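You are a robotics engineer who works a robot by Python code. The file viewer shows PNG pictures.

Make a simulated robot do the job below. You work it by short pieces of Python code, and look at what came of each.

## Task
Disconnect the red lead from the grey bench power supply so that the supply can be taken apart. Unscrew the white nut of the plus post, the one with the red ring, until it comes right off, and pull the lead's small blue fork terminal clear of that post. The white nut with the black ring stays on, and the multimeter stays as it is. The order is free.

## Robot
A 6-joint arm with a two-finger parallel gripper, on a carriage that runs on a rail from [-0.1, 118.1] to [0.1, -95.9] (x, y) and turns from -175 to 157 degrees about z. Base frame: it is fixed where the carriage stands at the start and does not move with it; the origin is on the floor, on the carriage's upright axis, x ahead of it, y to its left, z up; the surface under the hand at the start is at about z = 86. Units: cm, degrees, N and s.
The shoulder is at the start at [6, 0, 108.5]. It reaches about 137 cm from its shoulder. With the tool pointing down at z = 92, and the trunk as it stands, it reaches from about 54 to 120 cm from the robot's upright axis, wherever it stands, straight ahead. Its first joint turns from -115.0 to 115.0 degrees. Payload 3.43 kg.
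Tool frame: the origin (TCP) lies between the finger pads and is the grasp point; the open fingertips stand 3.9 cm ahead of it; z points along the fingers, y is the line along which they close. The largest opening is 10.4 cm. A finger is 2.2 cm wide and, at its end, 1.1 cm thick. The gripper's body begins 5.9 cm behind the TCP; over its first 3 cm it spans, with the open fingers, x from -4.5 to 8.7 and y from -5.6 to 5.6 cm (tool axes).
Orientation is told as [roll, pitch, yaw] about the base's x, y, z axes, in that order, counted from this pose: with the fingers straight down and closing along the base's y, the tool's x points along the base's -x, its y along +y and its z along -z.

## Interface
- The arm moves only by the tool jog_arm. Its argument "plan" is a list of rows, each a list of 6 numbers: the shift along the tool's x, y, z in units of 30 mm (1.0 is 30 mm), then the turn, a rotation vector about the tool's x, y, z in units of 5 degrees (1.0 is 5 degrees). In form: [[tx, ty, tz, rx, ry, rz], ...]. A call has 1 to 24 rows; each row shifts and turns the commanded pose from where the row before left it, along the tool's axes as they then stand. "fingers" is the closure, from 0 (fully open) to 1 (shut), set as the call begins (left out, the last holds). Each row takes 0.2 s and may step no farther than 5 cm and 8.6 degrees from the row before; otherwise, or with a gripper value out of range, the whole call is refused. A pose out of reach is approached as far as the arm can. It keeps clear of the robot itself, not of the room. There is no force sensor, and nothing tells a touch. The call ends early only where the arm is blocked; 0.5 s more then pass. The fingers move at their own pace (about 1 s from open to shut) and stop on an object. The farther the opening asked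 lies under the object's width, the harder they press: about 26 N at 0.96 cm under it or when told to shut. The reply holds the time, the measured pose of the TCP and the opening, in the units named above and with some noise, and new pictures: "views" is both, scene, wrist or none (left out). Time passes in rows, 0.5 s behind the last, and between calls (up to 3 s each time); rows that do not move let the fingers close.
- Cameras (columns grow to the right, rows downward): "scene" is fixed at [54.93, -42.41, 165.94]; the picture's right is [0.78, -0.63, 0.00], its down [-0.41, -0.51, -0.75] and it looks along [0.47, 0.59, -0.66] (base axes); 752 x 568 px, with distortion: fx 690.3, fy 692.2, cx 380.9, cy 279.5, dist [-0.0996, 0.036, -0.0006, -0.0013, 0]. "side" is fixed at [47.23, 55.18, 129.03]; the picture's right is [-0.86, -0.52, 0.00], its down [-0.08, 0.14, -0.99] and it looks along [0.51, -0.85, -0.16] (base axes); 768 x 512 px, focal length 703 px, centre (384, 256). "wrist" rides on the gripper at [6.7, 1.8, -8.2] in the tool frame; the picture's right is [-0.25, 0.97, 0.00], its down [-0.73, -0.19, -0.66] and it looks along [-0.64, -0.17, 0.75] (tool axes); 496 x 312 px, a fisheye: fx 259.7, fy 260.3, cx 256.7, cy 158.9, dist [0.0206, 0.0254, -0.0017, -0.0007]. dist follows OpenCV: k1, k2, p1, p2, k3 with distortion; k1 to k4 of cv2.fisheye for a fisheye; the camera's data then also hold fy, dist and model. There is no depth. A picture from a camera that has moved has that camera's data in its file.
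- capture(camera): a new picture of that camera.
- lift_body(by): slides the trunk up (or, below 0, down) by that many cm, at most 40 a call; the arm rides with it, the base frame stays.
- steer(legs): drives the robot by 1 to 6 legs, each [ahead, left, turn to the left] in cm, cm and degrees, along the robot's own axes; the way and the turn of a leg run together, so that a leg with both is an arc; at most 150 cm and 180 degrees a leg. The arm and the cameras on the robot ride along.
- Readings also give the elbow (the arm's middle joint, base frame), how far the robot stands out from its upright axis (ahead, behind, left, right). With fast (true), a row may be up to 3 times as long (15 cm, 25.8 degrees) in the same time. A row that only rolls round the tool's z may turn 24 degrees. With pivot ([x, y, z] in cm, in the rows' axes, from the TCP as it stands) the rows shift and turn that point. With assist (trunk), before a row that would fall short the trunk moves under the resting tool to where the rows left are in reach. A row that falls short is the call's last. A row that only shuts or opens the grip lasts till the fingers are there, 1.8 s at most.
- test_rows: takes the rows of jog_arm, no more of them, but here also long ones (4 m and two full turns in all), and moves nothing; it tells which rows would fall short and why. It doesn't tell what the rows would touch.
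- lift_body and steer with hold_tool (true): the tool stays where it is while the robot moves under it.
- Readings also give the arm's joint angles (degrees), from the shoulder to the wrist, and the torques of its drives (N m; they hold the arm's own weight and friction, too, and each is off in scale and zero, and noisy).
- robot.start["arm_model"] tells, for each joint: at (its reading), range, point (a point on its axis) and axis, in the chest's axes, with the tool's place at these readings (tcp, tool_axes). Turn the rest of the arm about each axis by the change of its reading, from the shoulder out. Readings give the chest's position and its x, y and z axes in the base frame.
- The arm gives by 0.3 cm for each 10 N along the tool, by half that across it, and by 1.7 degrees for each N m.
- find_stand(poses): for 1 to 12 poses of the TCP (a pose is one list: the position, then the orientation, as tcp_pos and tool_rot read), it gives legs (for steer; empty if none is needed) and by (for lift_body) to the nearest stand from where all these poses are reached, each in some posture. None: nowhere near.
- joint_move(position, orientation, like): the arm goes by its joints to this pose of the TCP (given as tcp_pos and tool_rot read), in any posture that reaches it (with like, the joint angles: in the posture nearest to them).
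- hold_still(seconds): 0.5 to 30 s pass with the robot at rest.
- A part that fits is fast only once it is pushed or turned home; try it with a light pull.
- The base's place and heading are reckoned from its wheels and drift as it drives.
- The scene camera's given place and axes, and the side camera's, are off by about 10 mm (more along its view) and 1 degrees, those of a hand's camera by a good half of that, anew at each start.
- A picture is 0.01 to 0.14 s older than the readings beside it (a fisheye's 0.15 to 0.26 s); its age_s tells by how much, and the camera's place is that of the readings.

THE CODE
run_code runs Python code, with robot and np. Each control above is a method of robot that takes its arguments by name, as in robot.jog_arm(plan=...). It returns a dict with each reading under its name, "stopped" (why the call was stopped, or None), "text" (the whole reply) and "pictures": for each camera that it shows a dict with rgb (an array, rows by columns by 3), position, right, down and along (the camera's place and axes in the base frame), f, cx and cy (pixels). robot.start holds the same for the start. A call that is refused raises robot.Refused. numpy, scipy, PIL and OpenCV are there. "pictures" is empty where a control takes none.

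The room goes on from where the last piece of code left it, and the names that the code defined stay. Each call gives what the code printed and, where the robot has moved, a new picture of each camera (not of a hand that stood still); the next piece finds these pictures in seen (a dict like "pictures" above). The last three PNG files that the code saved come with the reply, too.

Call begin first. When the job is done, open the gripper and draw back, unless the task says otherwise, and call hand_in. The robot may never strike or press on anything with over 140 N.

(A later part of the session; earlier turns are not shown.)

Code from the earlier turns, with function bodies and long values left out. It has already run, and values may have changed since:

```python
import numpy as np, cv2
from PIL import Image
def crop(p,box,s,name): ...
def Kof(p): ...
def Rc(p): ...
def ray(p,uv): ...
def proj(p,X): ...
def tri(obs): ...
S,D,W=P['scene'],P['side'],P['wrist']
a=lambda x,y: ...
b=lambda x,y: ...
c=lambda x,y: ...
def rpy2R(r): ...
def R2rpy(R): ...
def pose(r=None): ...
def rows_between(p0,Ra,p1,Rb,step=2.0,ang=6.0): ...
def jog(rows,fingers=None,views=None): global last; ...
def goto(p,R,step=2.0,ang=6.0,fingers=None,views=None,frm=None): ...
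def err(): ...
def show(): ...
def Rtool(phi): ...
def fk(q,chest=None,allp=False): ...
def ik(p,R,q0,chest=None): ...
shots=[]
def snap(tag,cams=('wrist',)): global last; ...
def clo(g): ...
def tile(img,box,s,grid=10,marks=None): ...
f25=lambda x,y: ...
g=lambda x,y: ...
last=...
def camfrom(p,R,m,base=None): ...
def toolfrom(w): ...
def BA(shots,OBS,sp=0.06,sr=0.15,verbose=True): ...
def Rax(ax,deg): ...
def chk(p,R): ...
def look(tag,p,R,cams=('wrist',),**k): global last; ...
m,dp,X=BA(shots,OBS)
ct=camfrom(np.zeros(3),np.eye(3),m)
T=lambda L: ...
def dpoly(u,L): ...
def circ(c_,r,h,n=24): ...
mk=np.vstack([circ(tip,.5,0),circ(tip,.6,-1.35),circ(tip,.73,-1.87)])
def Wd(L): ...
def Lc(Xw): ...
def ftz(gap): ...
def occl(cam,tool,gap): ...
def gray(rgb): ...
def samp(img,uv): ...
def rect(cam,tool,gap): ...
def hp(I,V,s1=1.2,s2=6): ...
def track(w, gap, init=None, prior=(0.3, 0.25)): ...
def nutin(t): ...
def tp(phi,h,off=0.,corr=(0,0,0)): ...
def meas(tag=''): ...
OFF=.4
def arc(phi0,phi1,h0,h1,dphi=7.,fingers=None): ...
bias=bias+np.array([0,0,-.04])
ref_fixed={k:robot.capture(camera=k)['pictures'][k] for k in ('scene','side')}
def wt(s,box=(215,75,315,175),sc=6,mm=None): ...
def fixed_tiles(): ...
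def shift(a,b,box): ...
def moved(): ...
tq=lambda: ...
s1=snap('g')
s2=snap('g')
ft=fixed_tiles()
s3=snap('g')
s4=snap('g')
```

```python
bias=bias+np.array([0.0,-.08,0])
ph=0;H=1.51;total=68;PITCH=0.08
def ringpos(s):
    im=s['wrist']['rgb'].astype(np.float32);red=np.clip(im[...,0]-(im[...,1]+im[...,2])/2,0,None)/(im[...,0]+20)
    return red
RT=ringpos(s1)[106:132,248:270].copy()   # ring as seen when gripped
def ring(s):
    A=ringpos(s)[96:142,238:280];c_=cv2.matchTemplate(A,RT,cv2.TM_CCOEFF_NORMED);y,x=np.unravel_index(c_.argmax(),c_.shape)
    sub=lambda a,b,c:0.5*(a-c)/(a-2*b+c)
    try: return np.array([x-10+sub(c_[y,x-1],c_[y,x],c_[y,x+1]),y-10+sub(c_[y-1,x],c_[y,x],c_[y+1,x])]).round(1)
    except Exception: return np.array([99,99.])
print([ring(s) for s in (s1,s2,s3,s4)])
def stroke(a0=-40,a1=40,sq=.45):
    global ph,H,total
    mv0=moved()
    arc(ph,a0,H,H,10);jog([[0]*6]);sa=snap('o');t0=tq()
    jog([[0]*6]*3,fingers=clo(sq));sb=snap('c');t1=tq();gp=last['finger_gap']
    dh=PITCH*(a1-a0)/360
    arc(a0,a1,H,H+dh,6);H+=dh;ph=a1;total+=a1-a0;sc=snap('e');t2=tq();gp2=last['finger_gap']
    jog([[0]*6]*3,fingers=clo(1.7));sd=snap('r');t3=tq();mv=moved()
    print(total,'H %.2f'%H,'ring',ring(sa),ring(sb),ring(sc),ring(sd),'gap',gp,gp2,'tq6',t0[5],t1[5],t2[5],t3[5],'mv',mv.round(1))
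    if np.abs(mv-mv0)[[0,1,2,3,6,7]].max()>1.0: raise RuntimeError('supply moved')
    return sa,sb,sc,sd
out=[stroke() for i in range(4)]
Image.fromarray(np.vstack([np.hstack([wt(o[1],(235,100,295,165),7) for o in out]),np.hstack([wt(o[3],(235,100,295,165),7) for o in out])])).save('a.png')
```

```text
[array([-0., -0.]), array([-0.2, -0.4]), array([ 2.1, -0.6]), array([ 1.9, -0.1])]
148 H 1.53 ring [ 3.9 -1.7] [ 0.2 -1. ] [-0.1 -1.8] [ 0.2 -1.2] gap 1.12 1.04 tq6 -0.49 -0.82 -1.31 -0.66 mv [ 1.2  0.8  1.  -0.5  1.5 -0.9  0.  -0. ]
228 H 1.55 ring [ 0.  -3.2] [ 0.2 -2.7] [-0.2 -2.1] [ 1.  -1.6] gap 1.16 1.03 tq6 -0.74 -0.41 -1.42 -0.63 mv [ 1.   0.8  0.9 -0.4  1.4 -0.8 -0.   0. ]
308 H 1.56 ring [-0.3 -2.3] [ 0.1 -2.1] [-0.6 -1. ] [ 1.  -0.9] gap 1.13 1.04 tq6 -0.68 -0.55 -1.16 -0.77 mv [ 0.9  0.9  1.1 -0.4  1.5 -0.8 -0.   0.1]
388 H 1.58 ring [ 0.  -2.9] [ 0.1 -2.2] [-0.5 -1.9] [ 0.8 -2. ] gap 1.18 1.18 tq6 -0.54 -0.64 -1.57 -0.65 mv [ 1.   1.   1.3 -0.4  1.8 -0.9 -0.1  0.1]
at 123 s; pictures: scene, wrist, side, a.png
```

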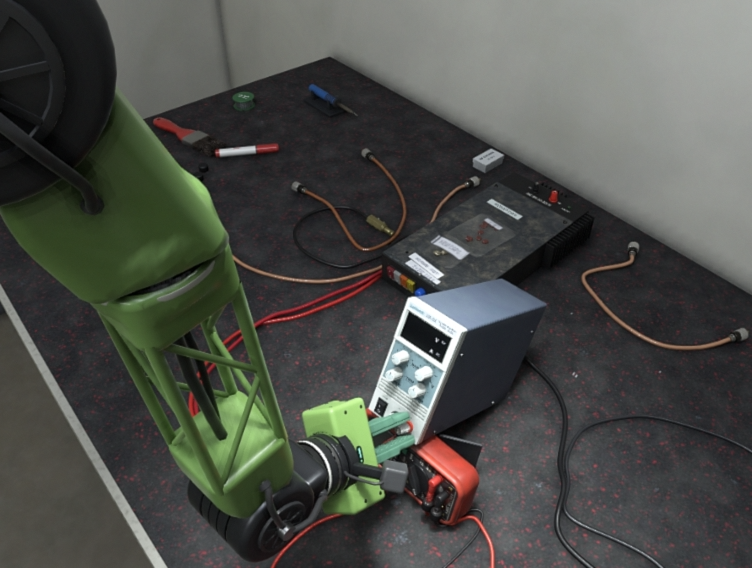

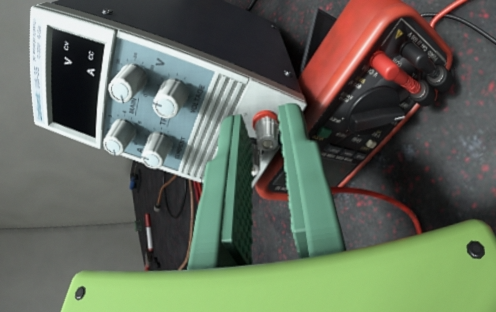

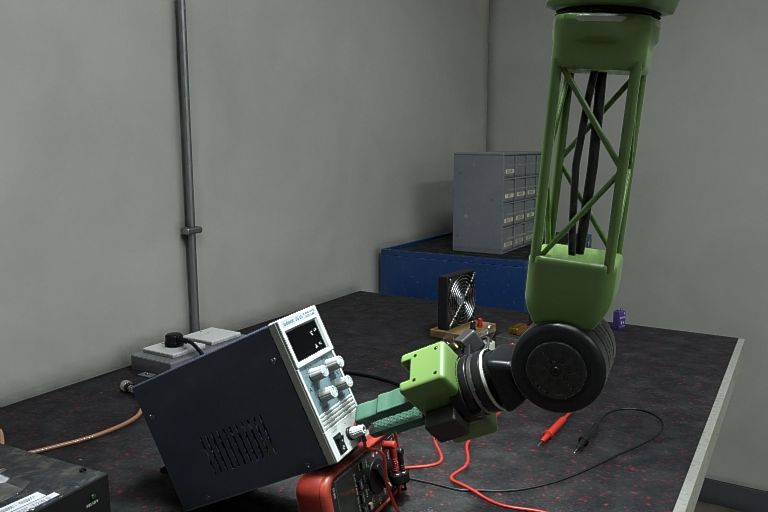

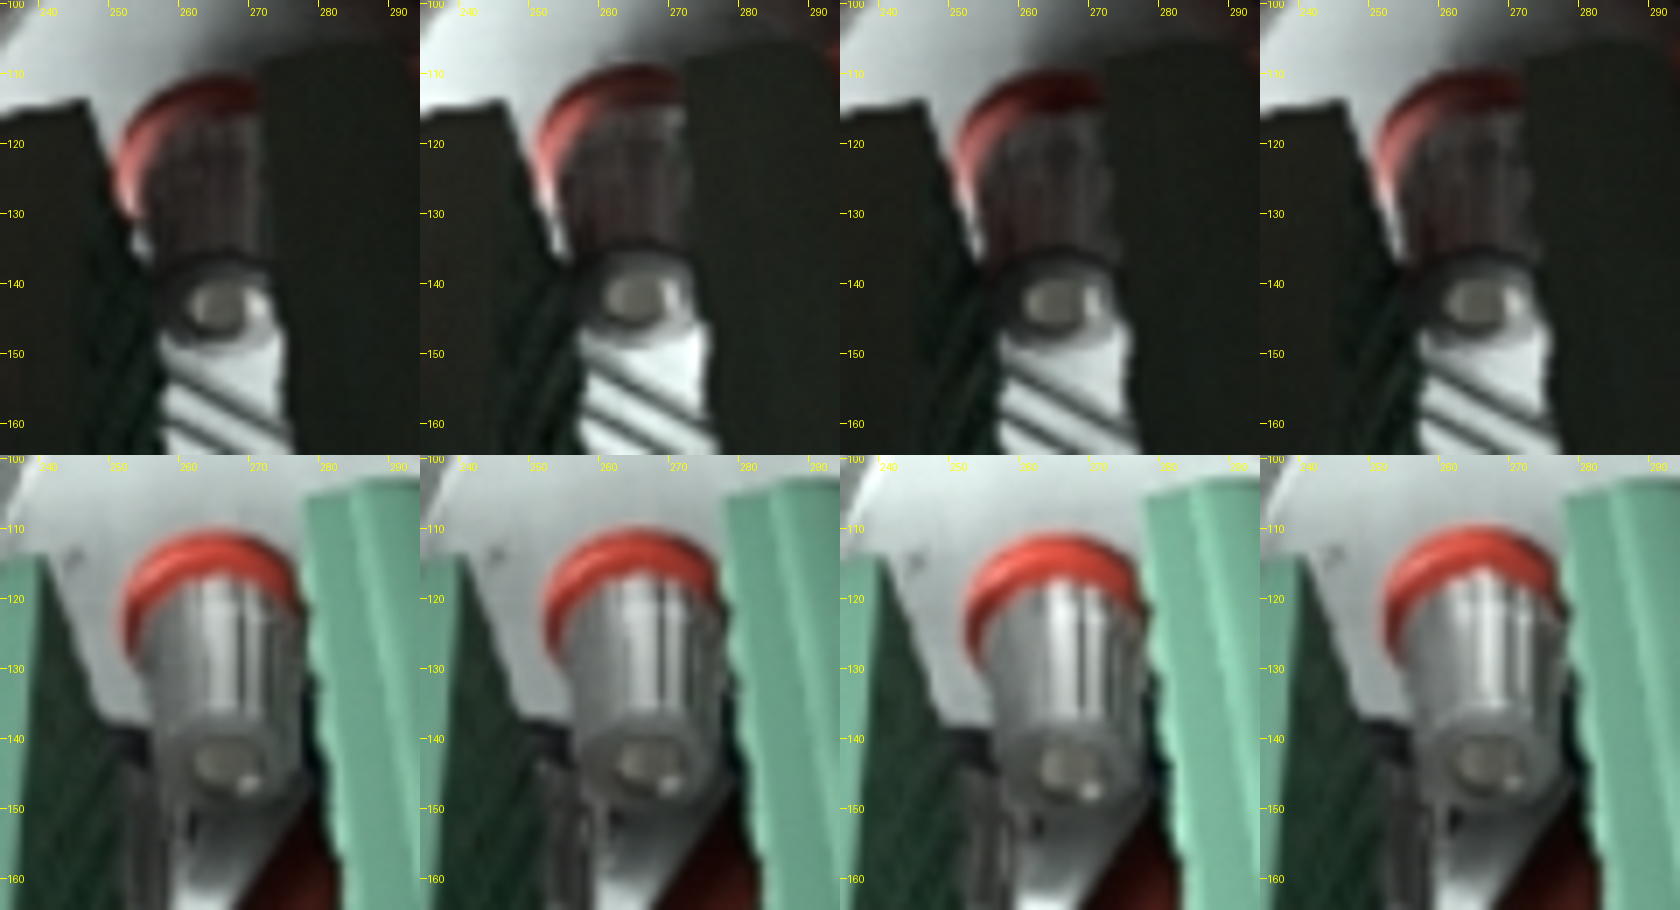

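```python
def avg(n=3): 
    s=snap('avg');ims=[s['wrist']['rgb'].astype(np.float32)]+[robot.capture(camera='wrist')['pictures']['wrist']['rgb'].astype(np.float32) for i in range(n-1)]
    s['wrist']=dict(s['wrist']);s['wrist']['rgb']=np.uint8(np.mean(ims,0));return s
L=[avg()]
for i in range(3):
    stroke(32,40);L.append(avg())
Image.fromarray(np.hstack([wt(s,(245,103,285,158),11) for s in L])).save('a.png')
```

```text
396 H 1.58 ring [ 1.4 -1.7] [-0.  -0.6] [ 0.1 -0.7] [ 1.9 -0.5] gap 1.18 1.18 tq6 -0.7 -0.83 -1.46 -0.69 mv [ 0.7  0.9  1.2 -0.3  1.6 -0.7 -0.1  0.1]
404 H 1.58 ring [ 1.  -0.8] [0.1 0.1] [0.1 0.1] [ 0.  -0.1] gap 1.14 1.14 tq6 -0.67 -0.65 -0.41 -0.77 mv [ 0.5  0.8  1.2 -0.3  1.5 -0.5 -0.1  0.1]
412 H 1.59 ring [-0.4 -0.2] [0.1 0.2] [-0.  -0.2] [-0.1 -0.2] gap 1.11 1.04 tq6 -0.71 -0.51 -1.29 -0.86 mv [ 0.5  0.9  1.2 -0.3  1.6 -0.6 -0.2  0.2]
at 136 s; pictures: scene, wrist, side, a.png
```

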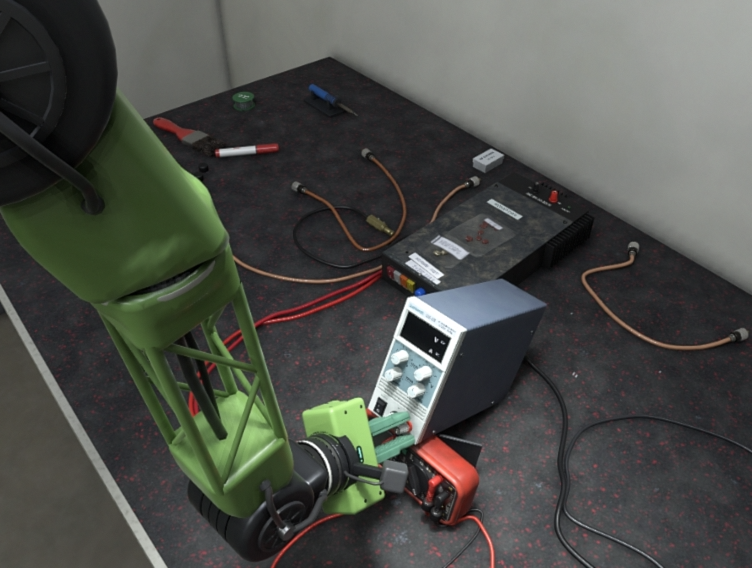

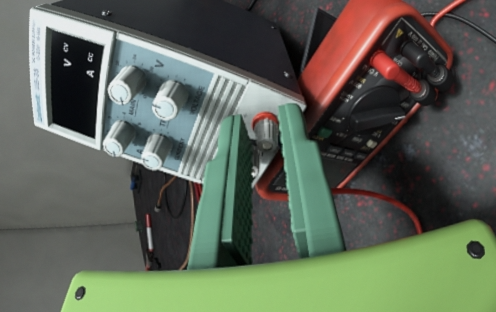

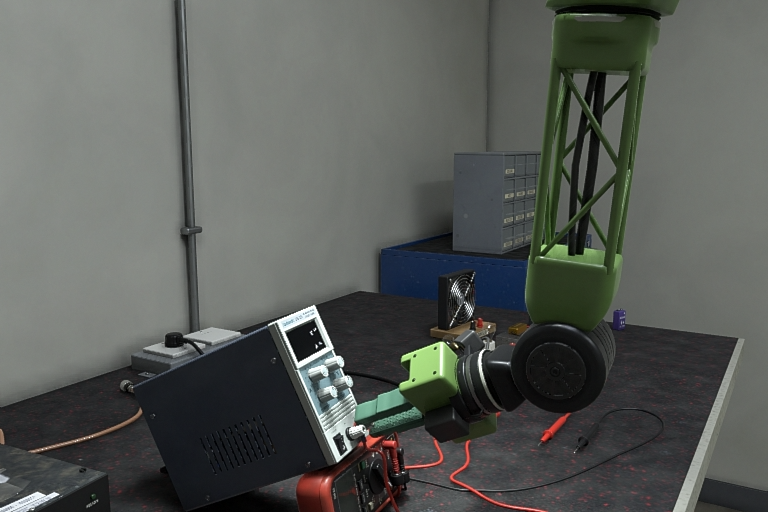

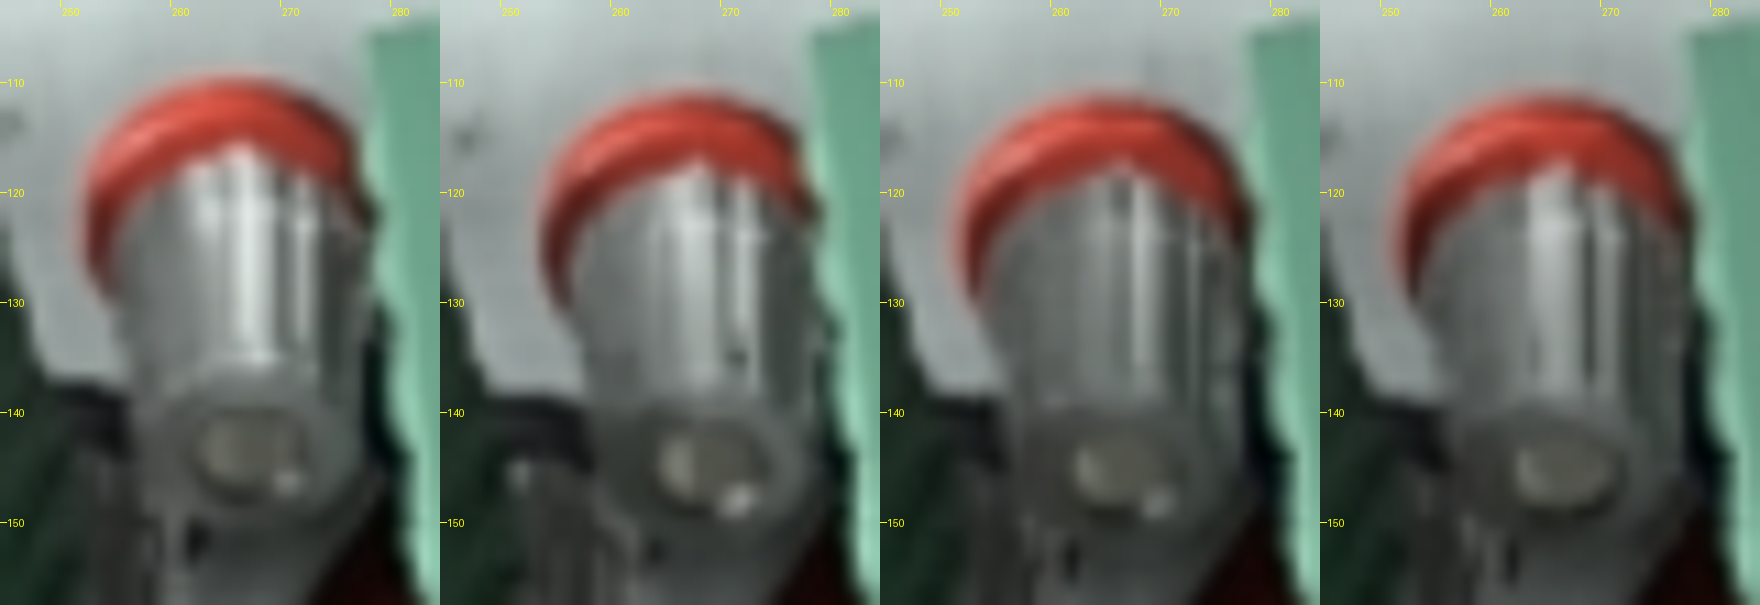

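```python
def stroke(a0=-40,a1=40,sq=.45,pull=.15):
    global ph,H,total
    mv0=moved()
    arc(ph,a0,H,H,10);jog([[0]*6]);sa=snap('o')
    jog([[0]*6]*3,fingers=clo(sq));sb=snap('c');gp=last['finger_gap']
    dh=PITCH*(a1-a0)/360
    arc(a0,a1,H,H+dh,6);H+=dh;ph=a1;total+=a1-a0;jog([[0]*6]);sc=snap('e');t2=tq();gp2=last['finger_gap'];pa=Lc(pose()[0])
    goto(*tp(a1,H+pull,OFF,bias),step=.08);jog([[0]*6]);sp=snap('p');mvp=moved();t3=tq();pb=Lc(pose()[0])
    d=ring(sp)-ring(sc)
    print(total,'H %.2f'%H,'ring',ring(sa),ring(sb),ring(sc),'pull',d,'dz %.2f'%(pb-pa)[2],'dtq',(t3-t2)[[1,3]],'gap',gp,gp2,'mvp',(mvp-mv0).round(1))
    if d[1]<-0.9: 
        print('may be free');return None
    goto(*tp(a1,H,OFF,bias),step=.08)
    jog([[0]*6]*3,fingers=clo(1.7));sd=snap('r');mv=moved()
    print('     released',ring(sd),'mv',mv.round(1))
    if np.abs(mv-mv0)[[0,1,2,3,6,7]].max()>1.0: raise RuntimeError('supply moved')
    return sa,sb,sc,sp,sd
def run(n,**k):
    out=[]
    for i in range(n):
        o=stroke(**k)
        if o is None: break
        out.append(o)
    L=[o[4] for o in out][-3:]+[shots[-1]] if o is None else [o[4] for o in out][-4:]
    Image.fromarray(np.hstack([wt(s,(240,98,290,163),9) for s in L])).save('a.png')
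    return out
out=run(2)
```

```text
492 H 1.60 ring [ 0.5 -1.1] [ 0.5 -1. ] [ 0.1 -0.8] pull [ 0.  -0.1] dz 0.01 dtq [-2.08  0.27] gap 1.15 1.04 mvp [ 0.3  0.1  0.1 -0.2  0.3 -0.4  0.5 -0.1]
     released [ 1.9 -0.8] mv [ 0.7  1.1  1.5 -0.4  1.9 -0.7  0.3  0.1]
572 H 1.62 ring [ 0.2 -2.9] [ 0.1 -2.2] [-0.2 -1.9] pull [0. 0.] dz 0.02 dtq [-0.61  2.14] gap 1.14 1.14 mvp [-0.  -0.1 -0.  -0.1  0.  -0.2  0.1 -0. ]
     released [ 2.3 -0.8] mv [ 0.6  1.2  1.7 -0.4  2.2 -0.8  0.3  0.1]
at 155 s; pictures: scene, wrist, side, a.png
```

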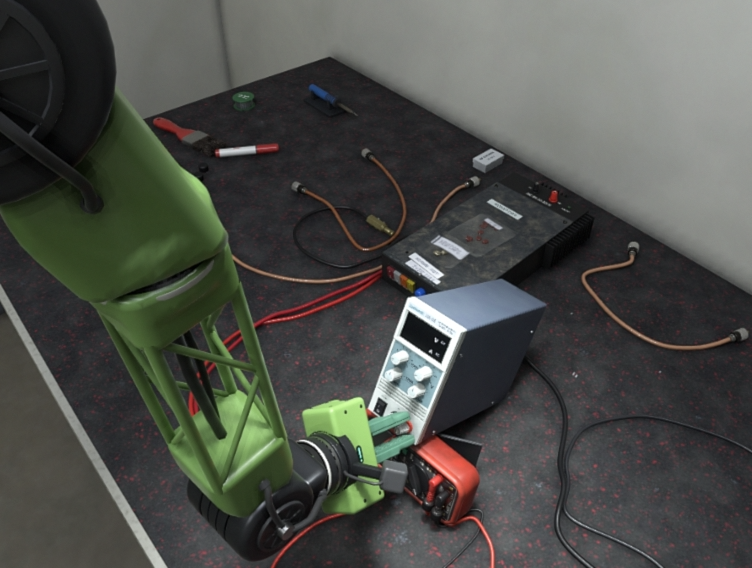

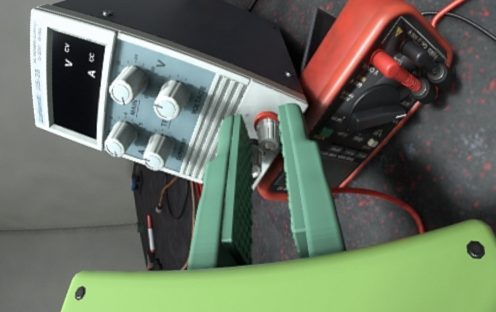

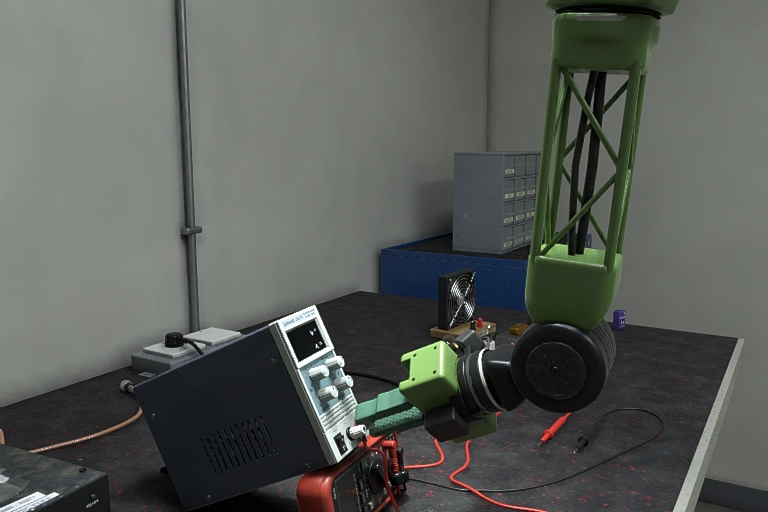

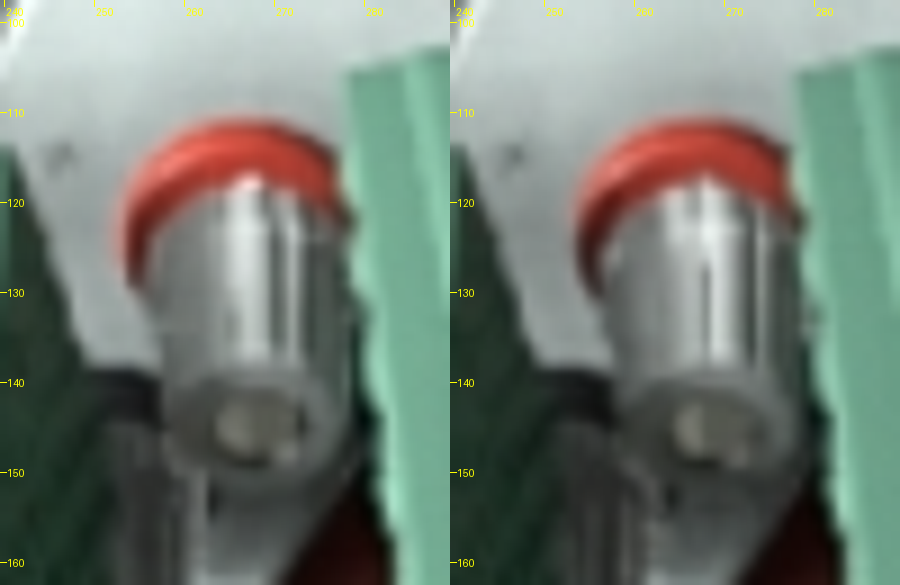

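```python
a_=ring(snap('x'));pa=Lc(pose()[0]);goto(*tp(40,H+.15,OFF,bias),step=.08);jog([[0]*6]);print('free pull',ring(snap('x'))-a_,Lc(pose()[0])-pa)
goto(*tp(40,H,OFF,bias),step=.08)
bias=bias+np.array([.04,-.05,0])
out=run(4)
```

```text
free pull [-0.3 -1.5] [ 0.065 -0.058  0.237]
652 H 1.64 ring [ 1.2 -1.5] [ 0.8 -1.1] [-0.  -0.8] pull [0. 0.] dz 0.01 dtq [-2.15  0.93] gap 1.18 1.18 mvp [-0.1 -0.   0.   0.   0.   0.  -0.1  0.2]
     released [-0.  -0.2] mv [ 0.5  1.2  1.8 -0.3  2.2 -0.7  0.2  0.3]
732 H 1.66 ring [ 1.4 -2. ] [ 0.6 -1.3] [-0.2 -1.3] pull [-0.1 -0.1] dz -0.00 dtq [ 1.01 -0.02] gap 1.03 1.03 mvp [ 0.2  0.2  0.1 -0.1  0.2 -0.1 -0.   0.1]
     released [ 0.2 -1.8] mv [ 0.6  1.4  1.9 -0.4  2.4 -0.8  0.2  0.3]
812 H 1.68 ring [ 0.6 -0.9] [1.  0.1] [ 0.5 -0. ] pull [-0.4 -1.3] dz 0.26 dtq [ 1.22 -0.25] gap 1.17 1.08 mvp [-0.2 -0.1 -0.1  0.1 -0.2  0.2 -0.1 -0. ]
may be free
at 184 s; pictures: scene, wrist, side, a.png
```

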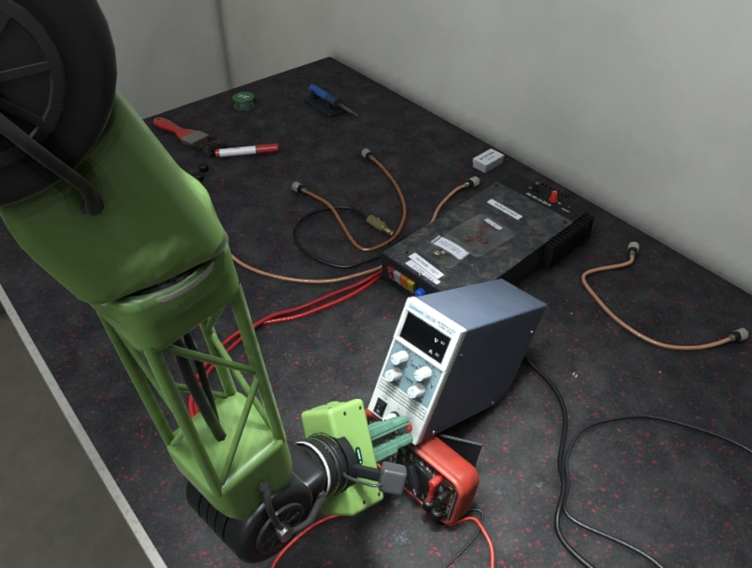

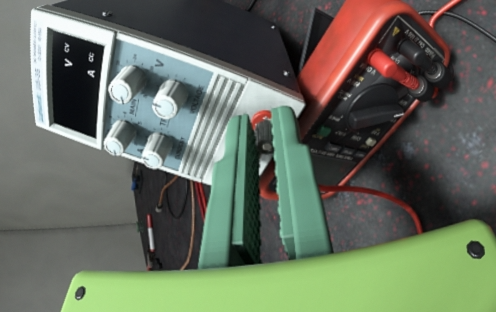

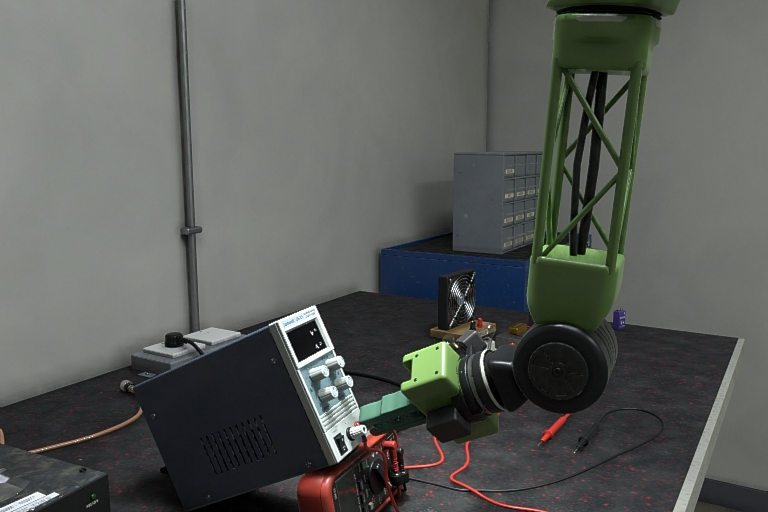

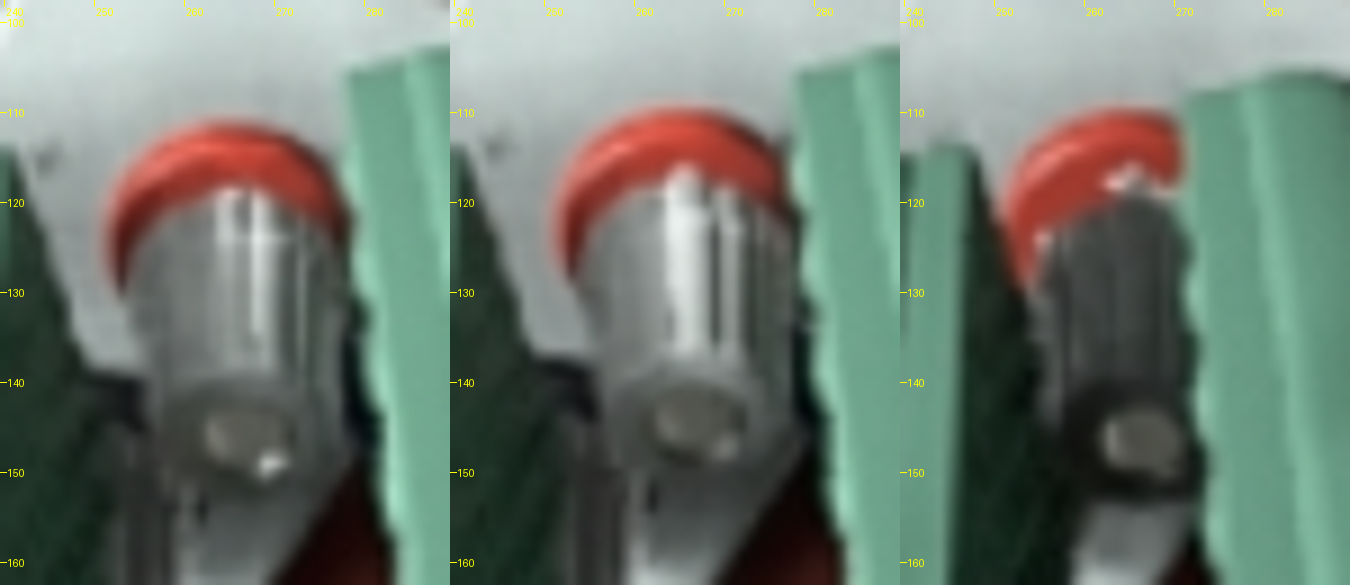

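```python
mv0=moved();L=[]
for h in (.35,.6,1.0,1.6):
    goto(*tp(40,H+h,OFF,bias),step=.12);jog([[0]*6]);s=snap('p');L.append(s);mv=moved()
    print(h,ring(s),Lc(pose()[0]),last['finger_gap'],(mv-mv0).round(1))
    if np.abs(mv-mv0)[[0,1,2,3]].max()>.7: print('supply follows');break
Image.fromarray(np.hstack([wt(s,(240,85,290,163),9) for s in L])).save('a.png')
Image.fromarray(np.hstack(fixed_tiles())).save('b.png')
```

```text
0.35 [ 0.5 -3.1] [0.52  0.181 1.614] 1.04 [-0.  0. -0.  0. -0. -0. -0.  0.]
0.6 [ 0.3 -3.5] [0.591 0.137 1.891] 1.04 [-0.  0. -0.  0. -0. -0. -0.  0.]
1.0 [ 0.9 -8.8] [0.57  0.132 2.411] 1.04 [-0.  0. -0. -0. -0. -0.  0.  0.]
1.6 [ 1.2 -9.6] [0.63  0.225 2.864] 1.04 [-0. -0. -0.  0. -0. -0. -0. -0.]
at 188 s; pictures: scene, wrist, side, a.png, b.png
```

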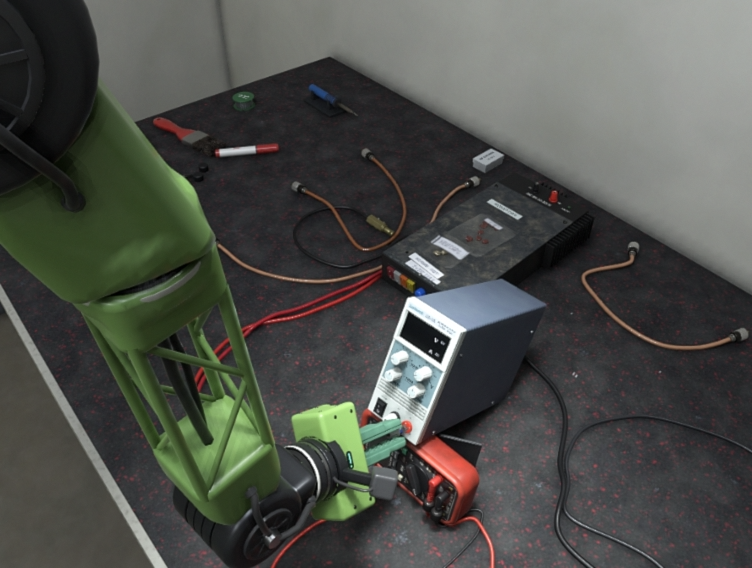

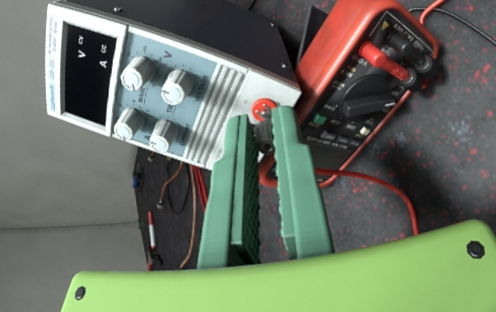

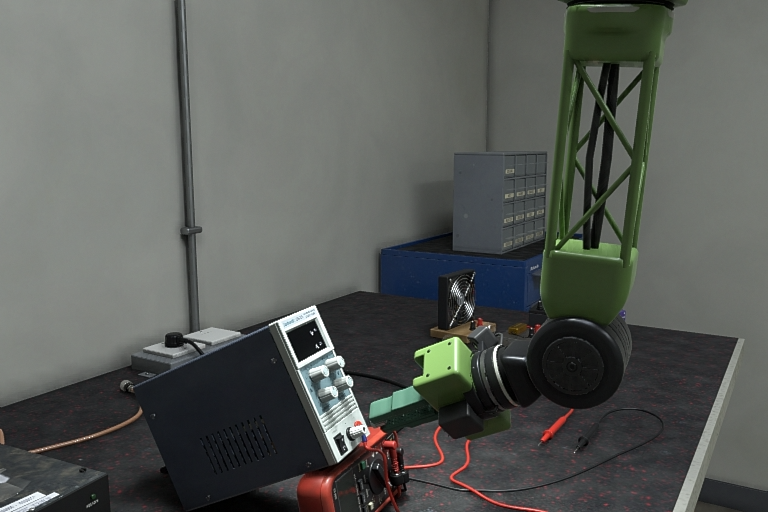

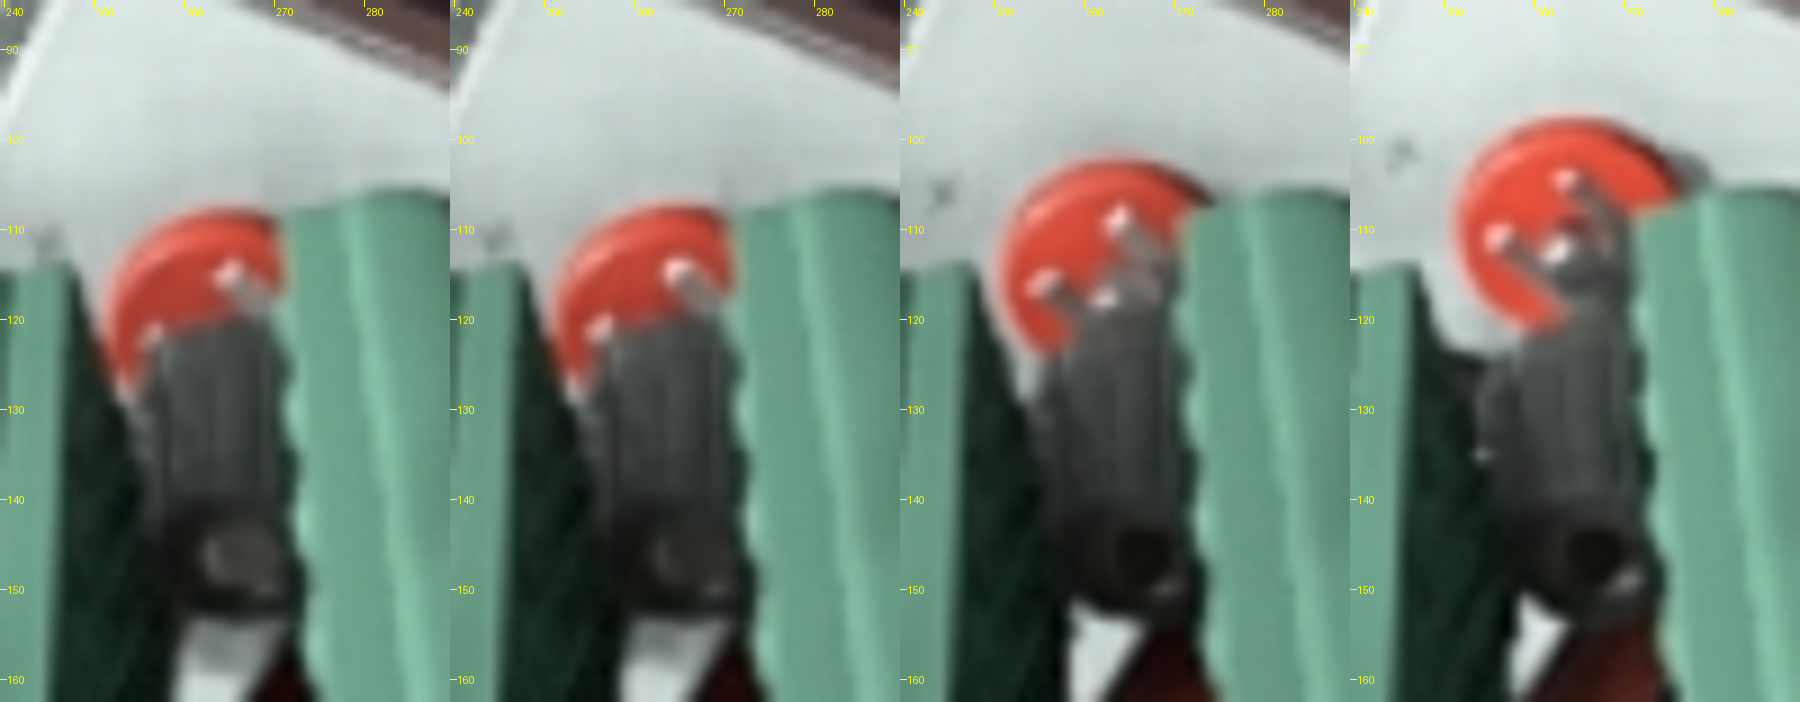

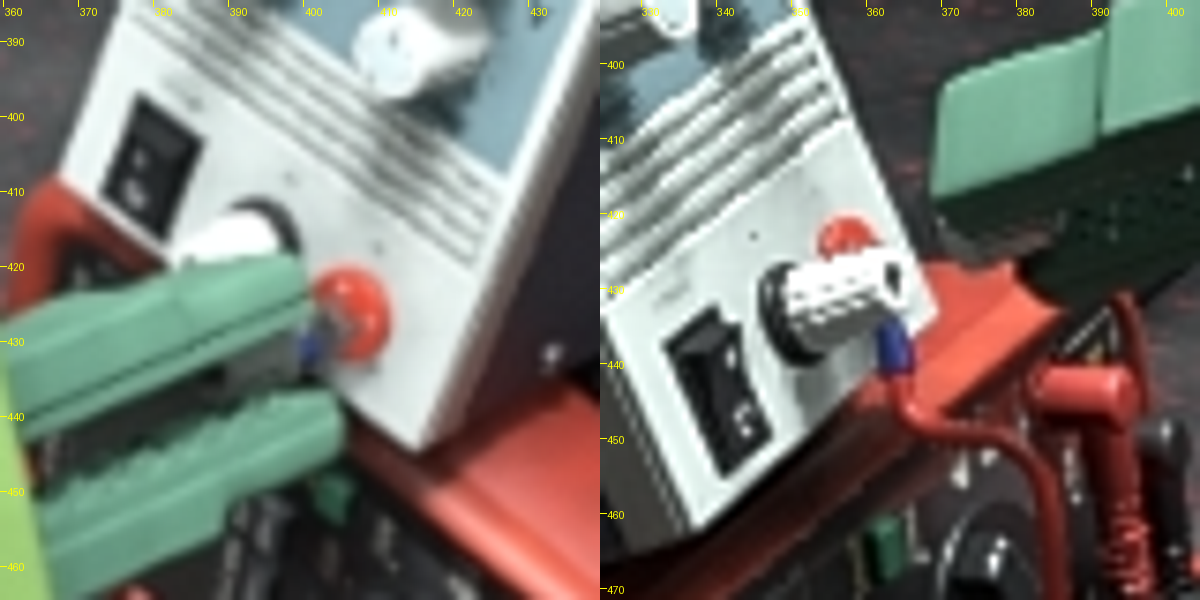

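```python
goto(*tp(40,9,OFF,bias),step=1);arc(40,-90,9,9,10);jog([[0]*6]);show();s=snap('held',('wrist','scene','side'))
def onz(p,uv,z=86.):
    o,d=ray(p,uv);return o+d*(z-o[2])/d[2]
for uv in ((300,430),(310,380),(236,460),(208,430),(275,560),(355,505),(160,560),(60,400),(362,445),(380,475)): print(uv,onz(S,uv))
# table height from speckles seen by the calibrated wrist camera in several views
def tablescore(z,ks,xs,ys):
    g1,g2=np.meshgrid(xs,ys);Pw=np.stack([g1,g2,z+0*g1],-1).reshape(-1,3);ims=[];V=np.ones(len(Pw),bool)
    for k in ks:
        cm=shots[k]['cam'];uv=proj(cm,Pw);im=cm['rgb'].astype(np.float32);red=(im[...,0]-im[...,1])
        ok=(uv[:,0]>2)&(uv[:,0]<493)&(uv[:,1]>2)&(uv[:,1]<220);v=samp(red,uv);ok&=(v>-6)&(v<70)
        ims.append((v,ok))
    sc=[]
    for i in range(len(ks)):
        for j in range(i):
            V=ims[i][1]&ims[j][1]
            if V.sum()>1500: sc.append(np.corrcoef(ims[i][0][V],ims[j][0][V])[0,1])
    return np.mean(sc),len(sc)
for z in np.arange(85,87.6,.2): print(round(z,1),tablescore(z,(1,2,3,7,8,9,10,14),np.arange(74,86,.1),np.arange(-3,12,.1)))
Image.fromarray(np.hstack([wt(s,(225,50,305,170),6),tile(s['side']['rgb'],(340,370,460,490),6),])).save('a.png')
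```

```text
t 193.3 tcp [78.5, -7.16, 101.54] rot [1.6, -64.6, 4.8] gap 1.04 q [10.0, 41.8, 0.0, 138.2, -16.5, -64.6, 0.8] err [0.16  0.022 0.006] [-0.292 -0.204  0.409]
(300, 430) [83.318 10.856 86.   ]
(310, 380) [89.71 17.6  86.  ]
(236, 460) [73.626 12.145 86.   ]
(208, 430) [73.053 19.015 86.   ]
(275, 560) [69.958 -3.388 86.   ]
(355, 505) [82.156 -3.482 86.   ]
(160, 560) [58.834  5.305 86.   ]
(60, 400) [58.073 37.702 86.   ]
(362, 445) [88.596  3.334 86.   ]
(380, 475) [87.501 -2.003 86.   ]
85.0 (np.float64(0.2904822256819867), 24)
85.2 (np.float64(0.32553438392667), 24)
85.4 (np.float64(0.3740520873749031), 24)
85.6 (np.float64(0.44715371892126), 25)
85.8 (np.float64(0.5679290918079111), 25)
86.0 (np.float64(0.734176883776102), 25)
86.2 (np.float64(0.8794789651157792), 26)
86.4 (np.float64(0.8727642432693359), 26)
86.6 (np.float64(0.7066216290858643), 26)
86.8 (np.float64(0.5293082737176504), 26)
87.0 (np.float64(0.39821552401601507), 26)
87.2 (np.float64(0.3167376701426527), 26)
87.4 (np.float64(0.32085315956072813), 26)
at 193 s; pictures: scene, wrist, side, a.png
```

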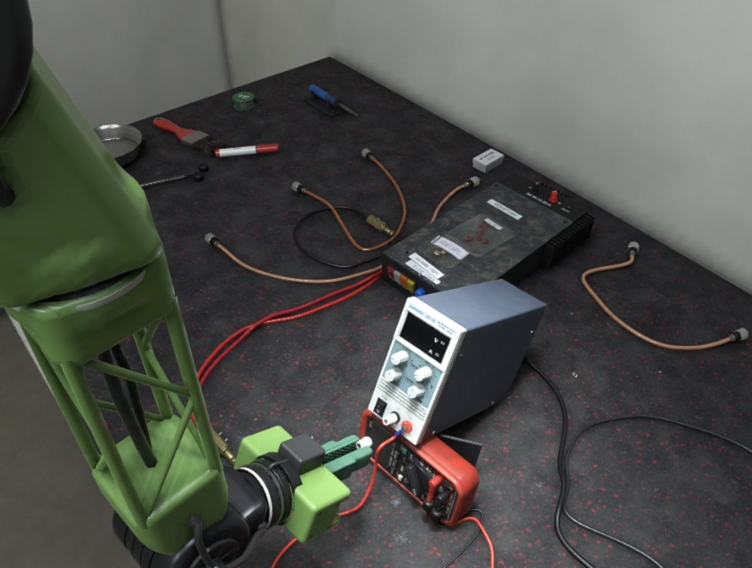

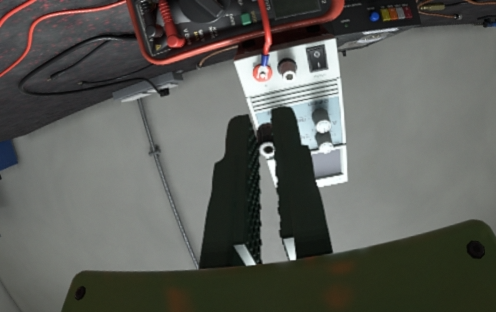

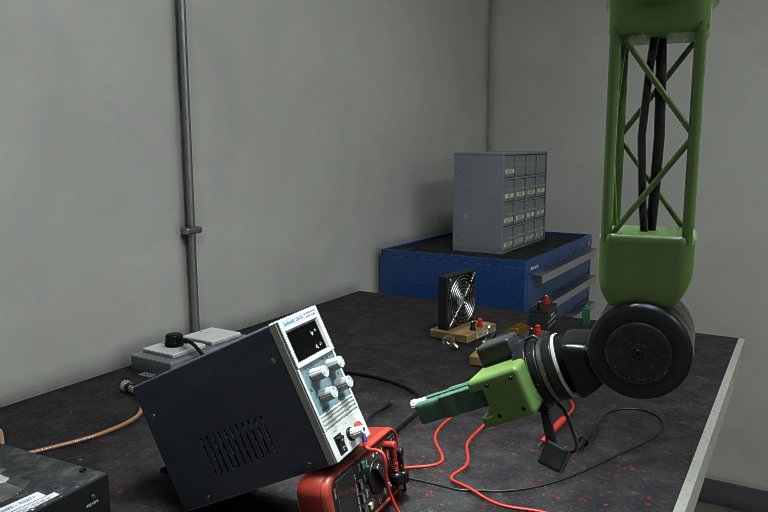

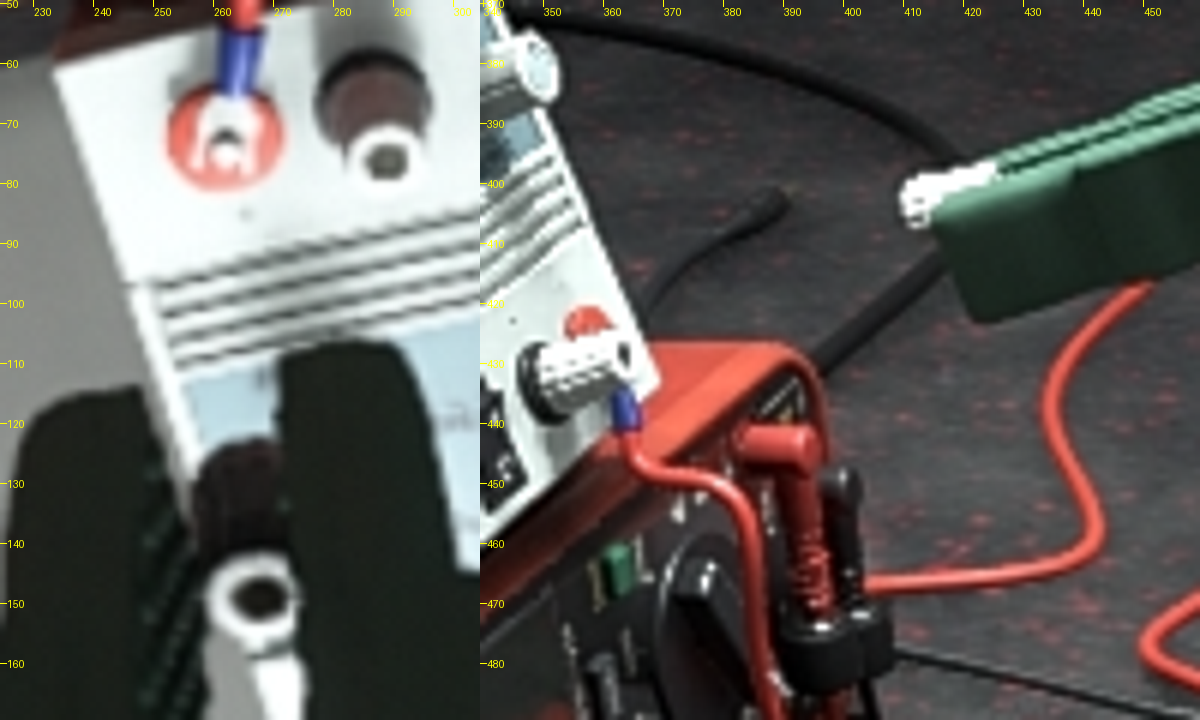

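```python
goto([77,3,109],Rtool(-90),step=2);s1=snap('h');show()
Rd=rpy2R([0,0,0]);pd=np.array([79.,8,104])
q,_=ik(pd,Rd,[0,30,0,110,0,40,0]);print(q)
last=robot.joint_move(position=[float(x) for x in pd],orientation=[0,0,0],like=[float(x) for x in q]);cmd=[pd.copy(),Rd.copy()]
jog([[0]*6]);show();s2=snap('h')
goto([80,8,92.5],Rd,step=1.5);jog([[0]*6]*2);show();s3=snap('h',('wrist','scene'))
Image.fromarray(np.hstack([wt(s,(240,95,295,170),8) for s in (s1,s2,s3)])).save('a.png')
```

```text
t 195.2 tcp [77.13, 3.01, 109.22] rot [1.5, -64.6, 4.8] gap 1.04 q [-0.9, 33.4, 0.0, 139.9, -6.0, -57.8, 1.5] err [0.13 0.01 0.22] [-0.192 -0.204  0.409]
[ -6.276  36.13    0.    110.663  -0.007  33.217   6.276]
t 199.4 tcp [78.99, 8.0, 103.98] rot [0.0, 0.0, -0.3] gap 1.01 q [-6.3, 36.2, 0.0, 110.8, -0.1, 33.1, 6.5] err [-0.01  0.   -0.02] [0.  0.  0.3]
t 202.0 tcp [79.95, 7.86, 92.5] rot [0.0, 0.0, -0.3] gap 1.01 q [-6.2, 44.7, 0.0, 111.9, -0.1, 23.4, 6.5] err [-0.05 -0.14  0.  ] [0.  0.  0.3]
at 202 s; pictures: scene, wrist, side, a.png
```

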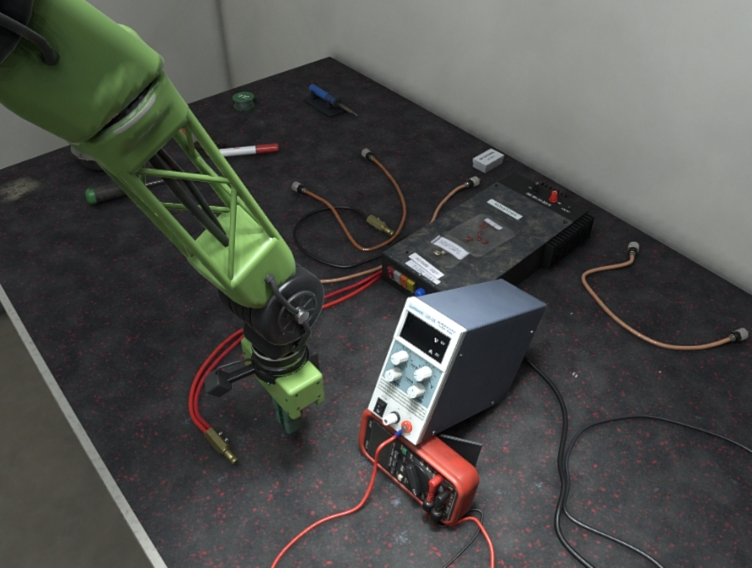

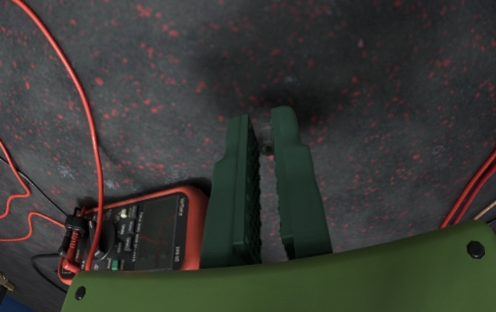

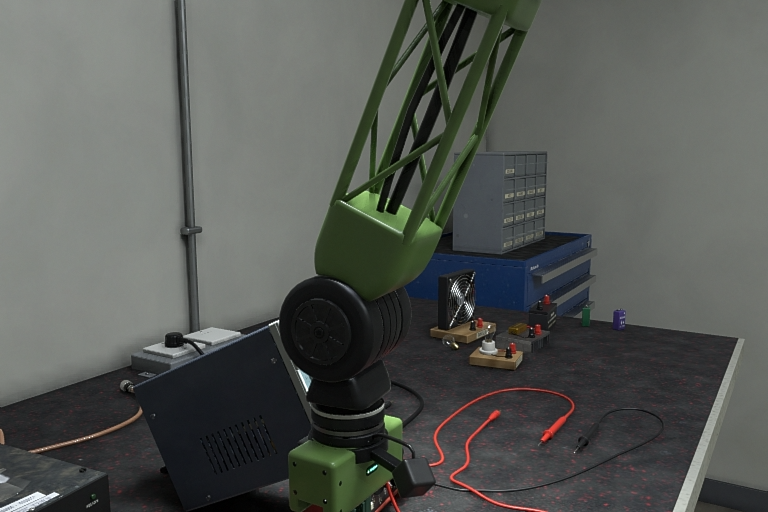

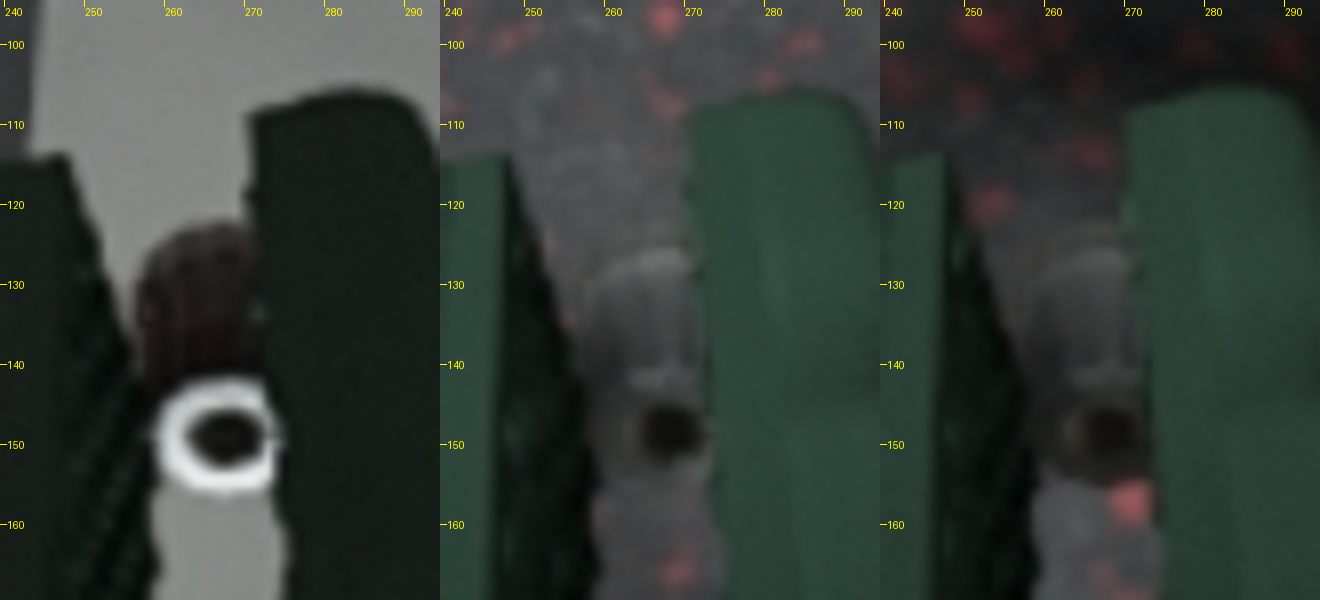

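```python
goto([80,8,90.0],Rd,step=.8);jog([[0]*6]*2);s4=snap('h');show()
def tscore(z,ss,xs,ys):
    g1,g2=np.meshgrid(xs,ys);Pw=np.stack([g1,g2,z+0*g1],-1).reshape(-1,3);ims=[]
    for s in ss:
        cm=camfrom(*toolfrom(s['wrist']),m,s['wrist']);uv=proj(cm,Pw);im=cm['rgb'].astype(np.float32);v=samp(im[...,0]-im[...,1],uv)
        ok=(uv[:,0]>2)&(uv[:,0]<493)&(uv[:,1]>2)&(uv[:,1]<220)&~((uv[:,0]>195)&(uv[:,0]<335)&(uv[:,1]>98));ims.append((v,ok))
    V=ims[0][1]&ims[1][1];return np.corrcoef(ims[0][0][V],ims[1][0][V])[0,1]
for ss in ((s2,s4),(s3,s4)):
    zs=np.arange(85,87.6,.05);sc=[tscore(z,ss,np.arange(72,86,.08),np.arange(0,16,.08)) for z in zs];print(zs[np.argmax(sc)],max(sc))
L=[]
for z in (89.6,89.4,89.25,89.1):
    goto([80,8,z],Rd,step=.1);jog([[0]*6]*2);s=snap('h');L.append(s);print(z,last['tcp_pos'],toolfrom(s['wrist'])[0],tq())
Image.fromarray(np.hstack([tile(np.uint8(np.clip(s['wrist']['rgb']*2.2,0,255)),(240,95,295,170),8) for s in L])).save('a.png')
```

```text
t 203.7 tcp [79.89, 7.96, 90.01] rot [0.0, 0.0, -0.3] gap 1.01 q [-6.2, 46.5, 0.0, 112.1, -0.1, 21.4, 6.5] err [-0.11 -0.04  0.01] [0.  0.  0.3]
85.79999999999995 0.6612830663649433
85.0 0.7785172298611466
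89.6 [79.87, 8.01, 89.55] [79.897  8.123 89.451] [ -0.15 -66.97  -1.18  -7.88   0.08   0.22   0.18]
89.4 [79.9, 8.07, 89.39] [79.795  8.094 89.443] [  0.68 -67.26  -1.4   -6.1    0.13   0.33   0.16]
89.25 [79.91, 8.09, 89.25] [79.894  8.065 89.166] [  0.08 -66.21  -1.07  -7.18   0.1    0.27   0.24]
89.1 [79.95, 7.98, 89.11] [79.935  8.147 89.034] [ -0.24 -65.83  -0.24  -7.33   0.12   0.3    0.15]
at 209 s; pictures: scene, wrist, side, a.png
```

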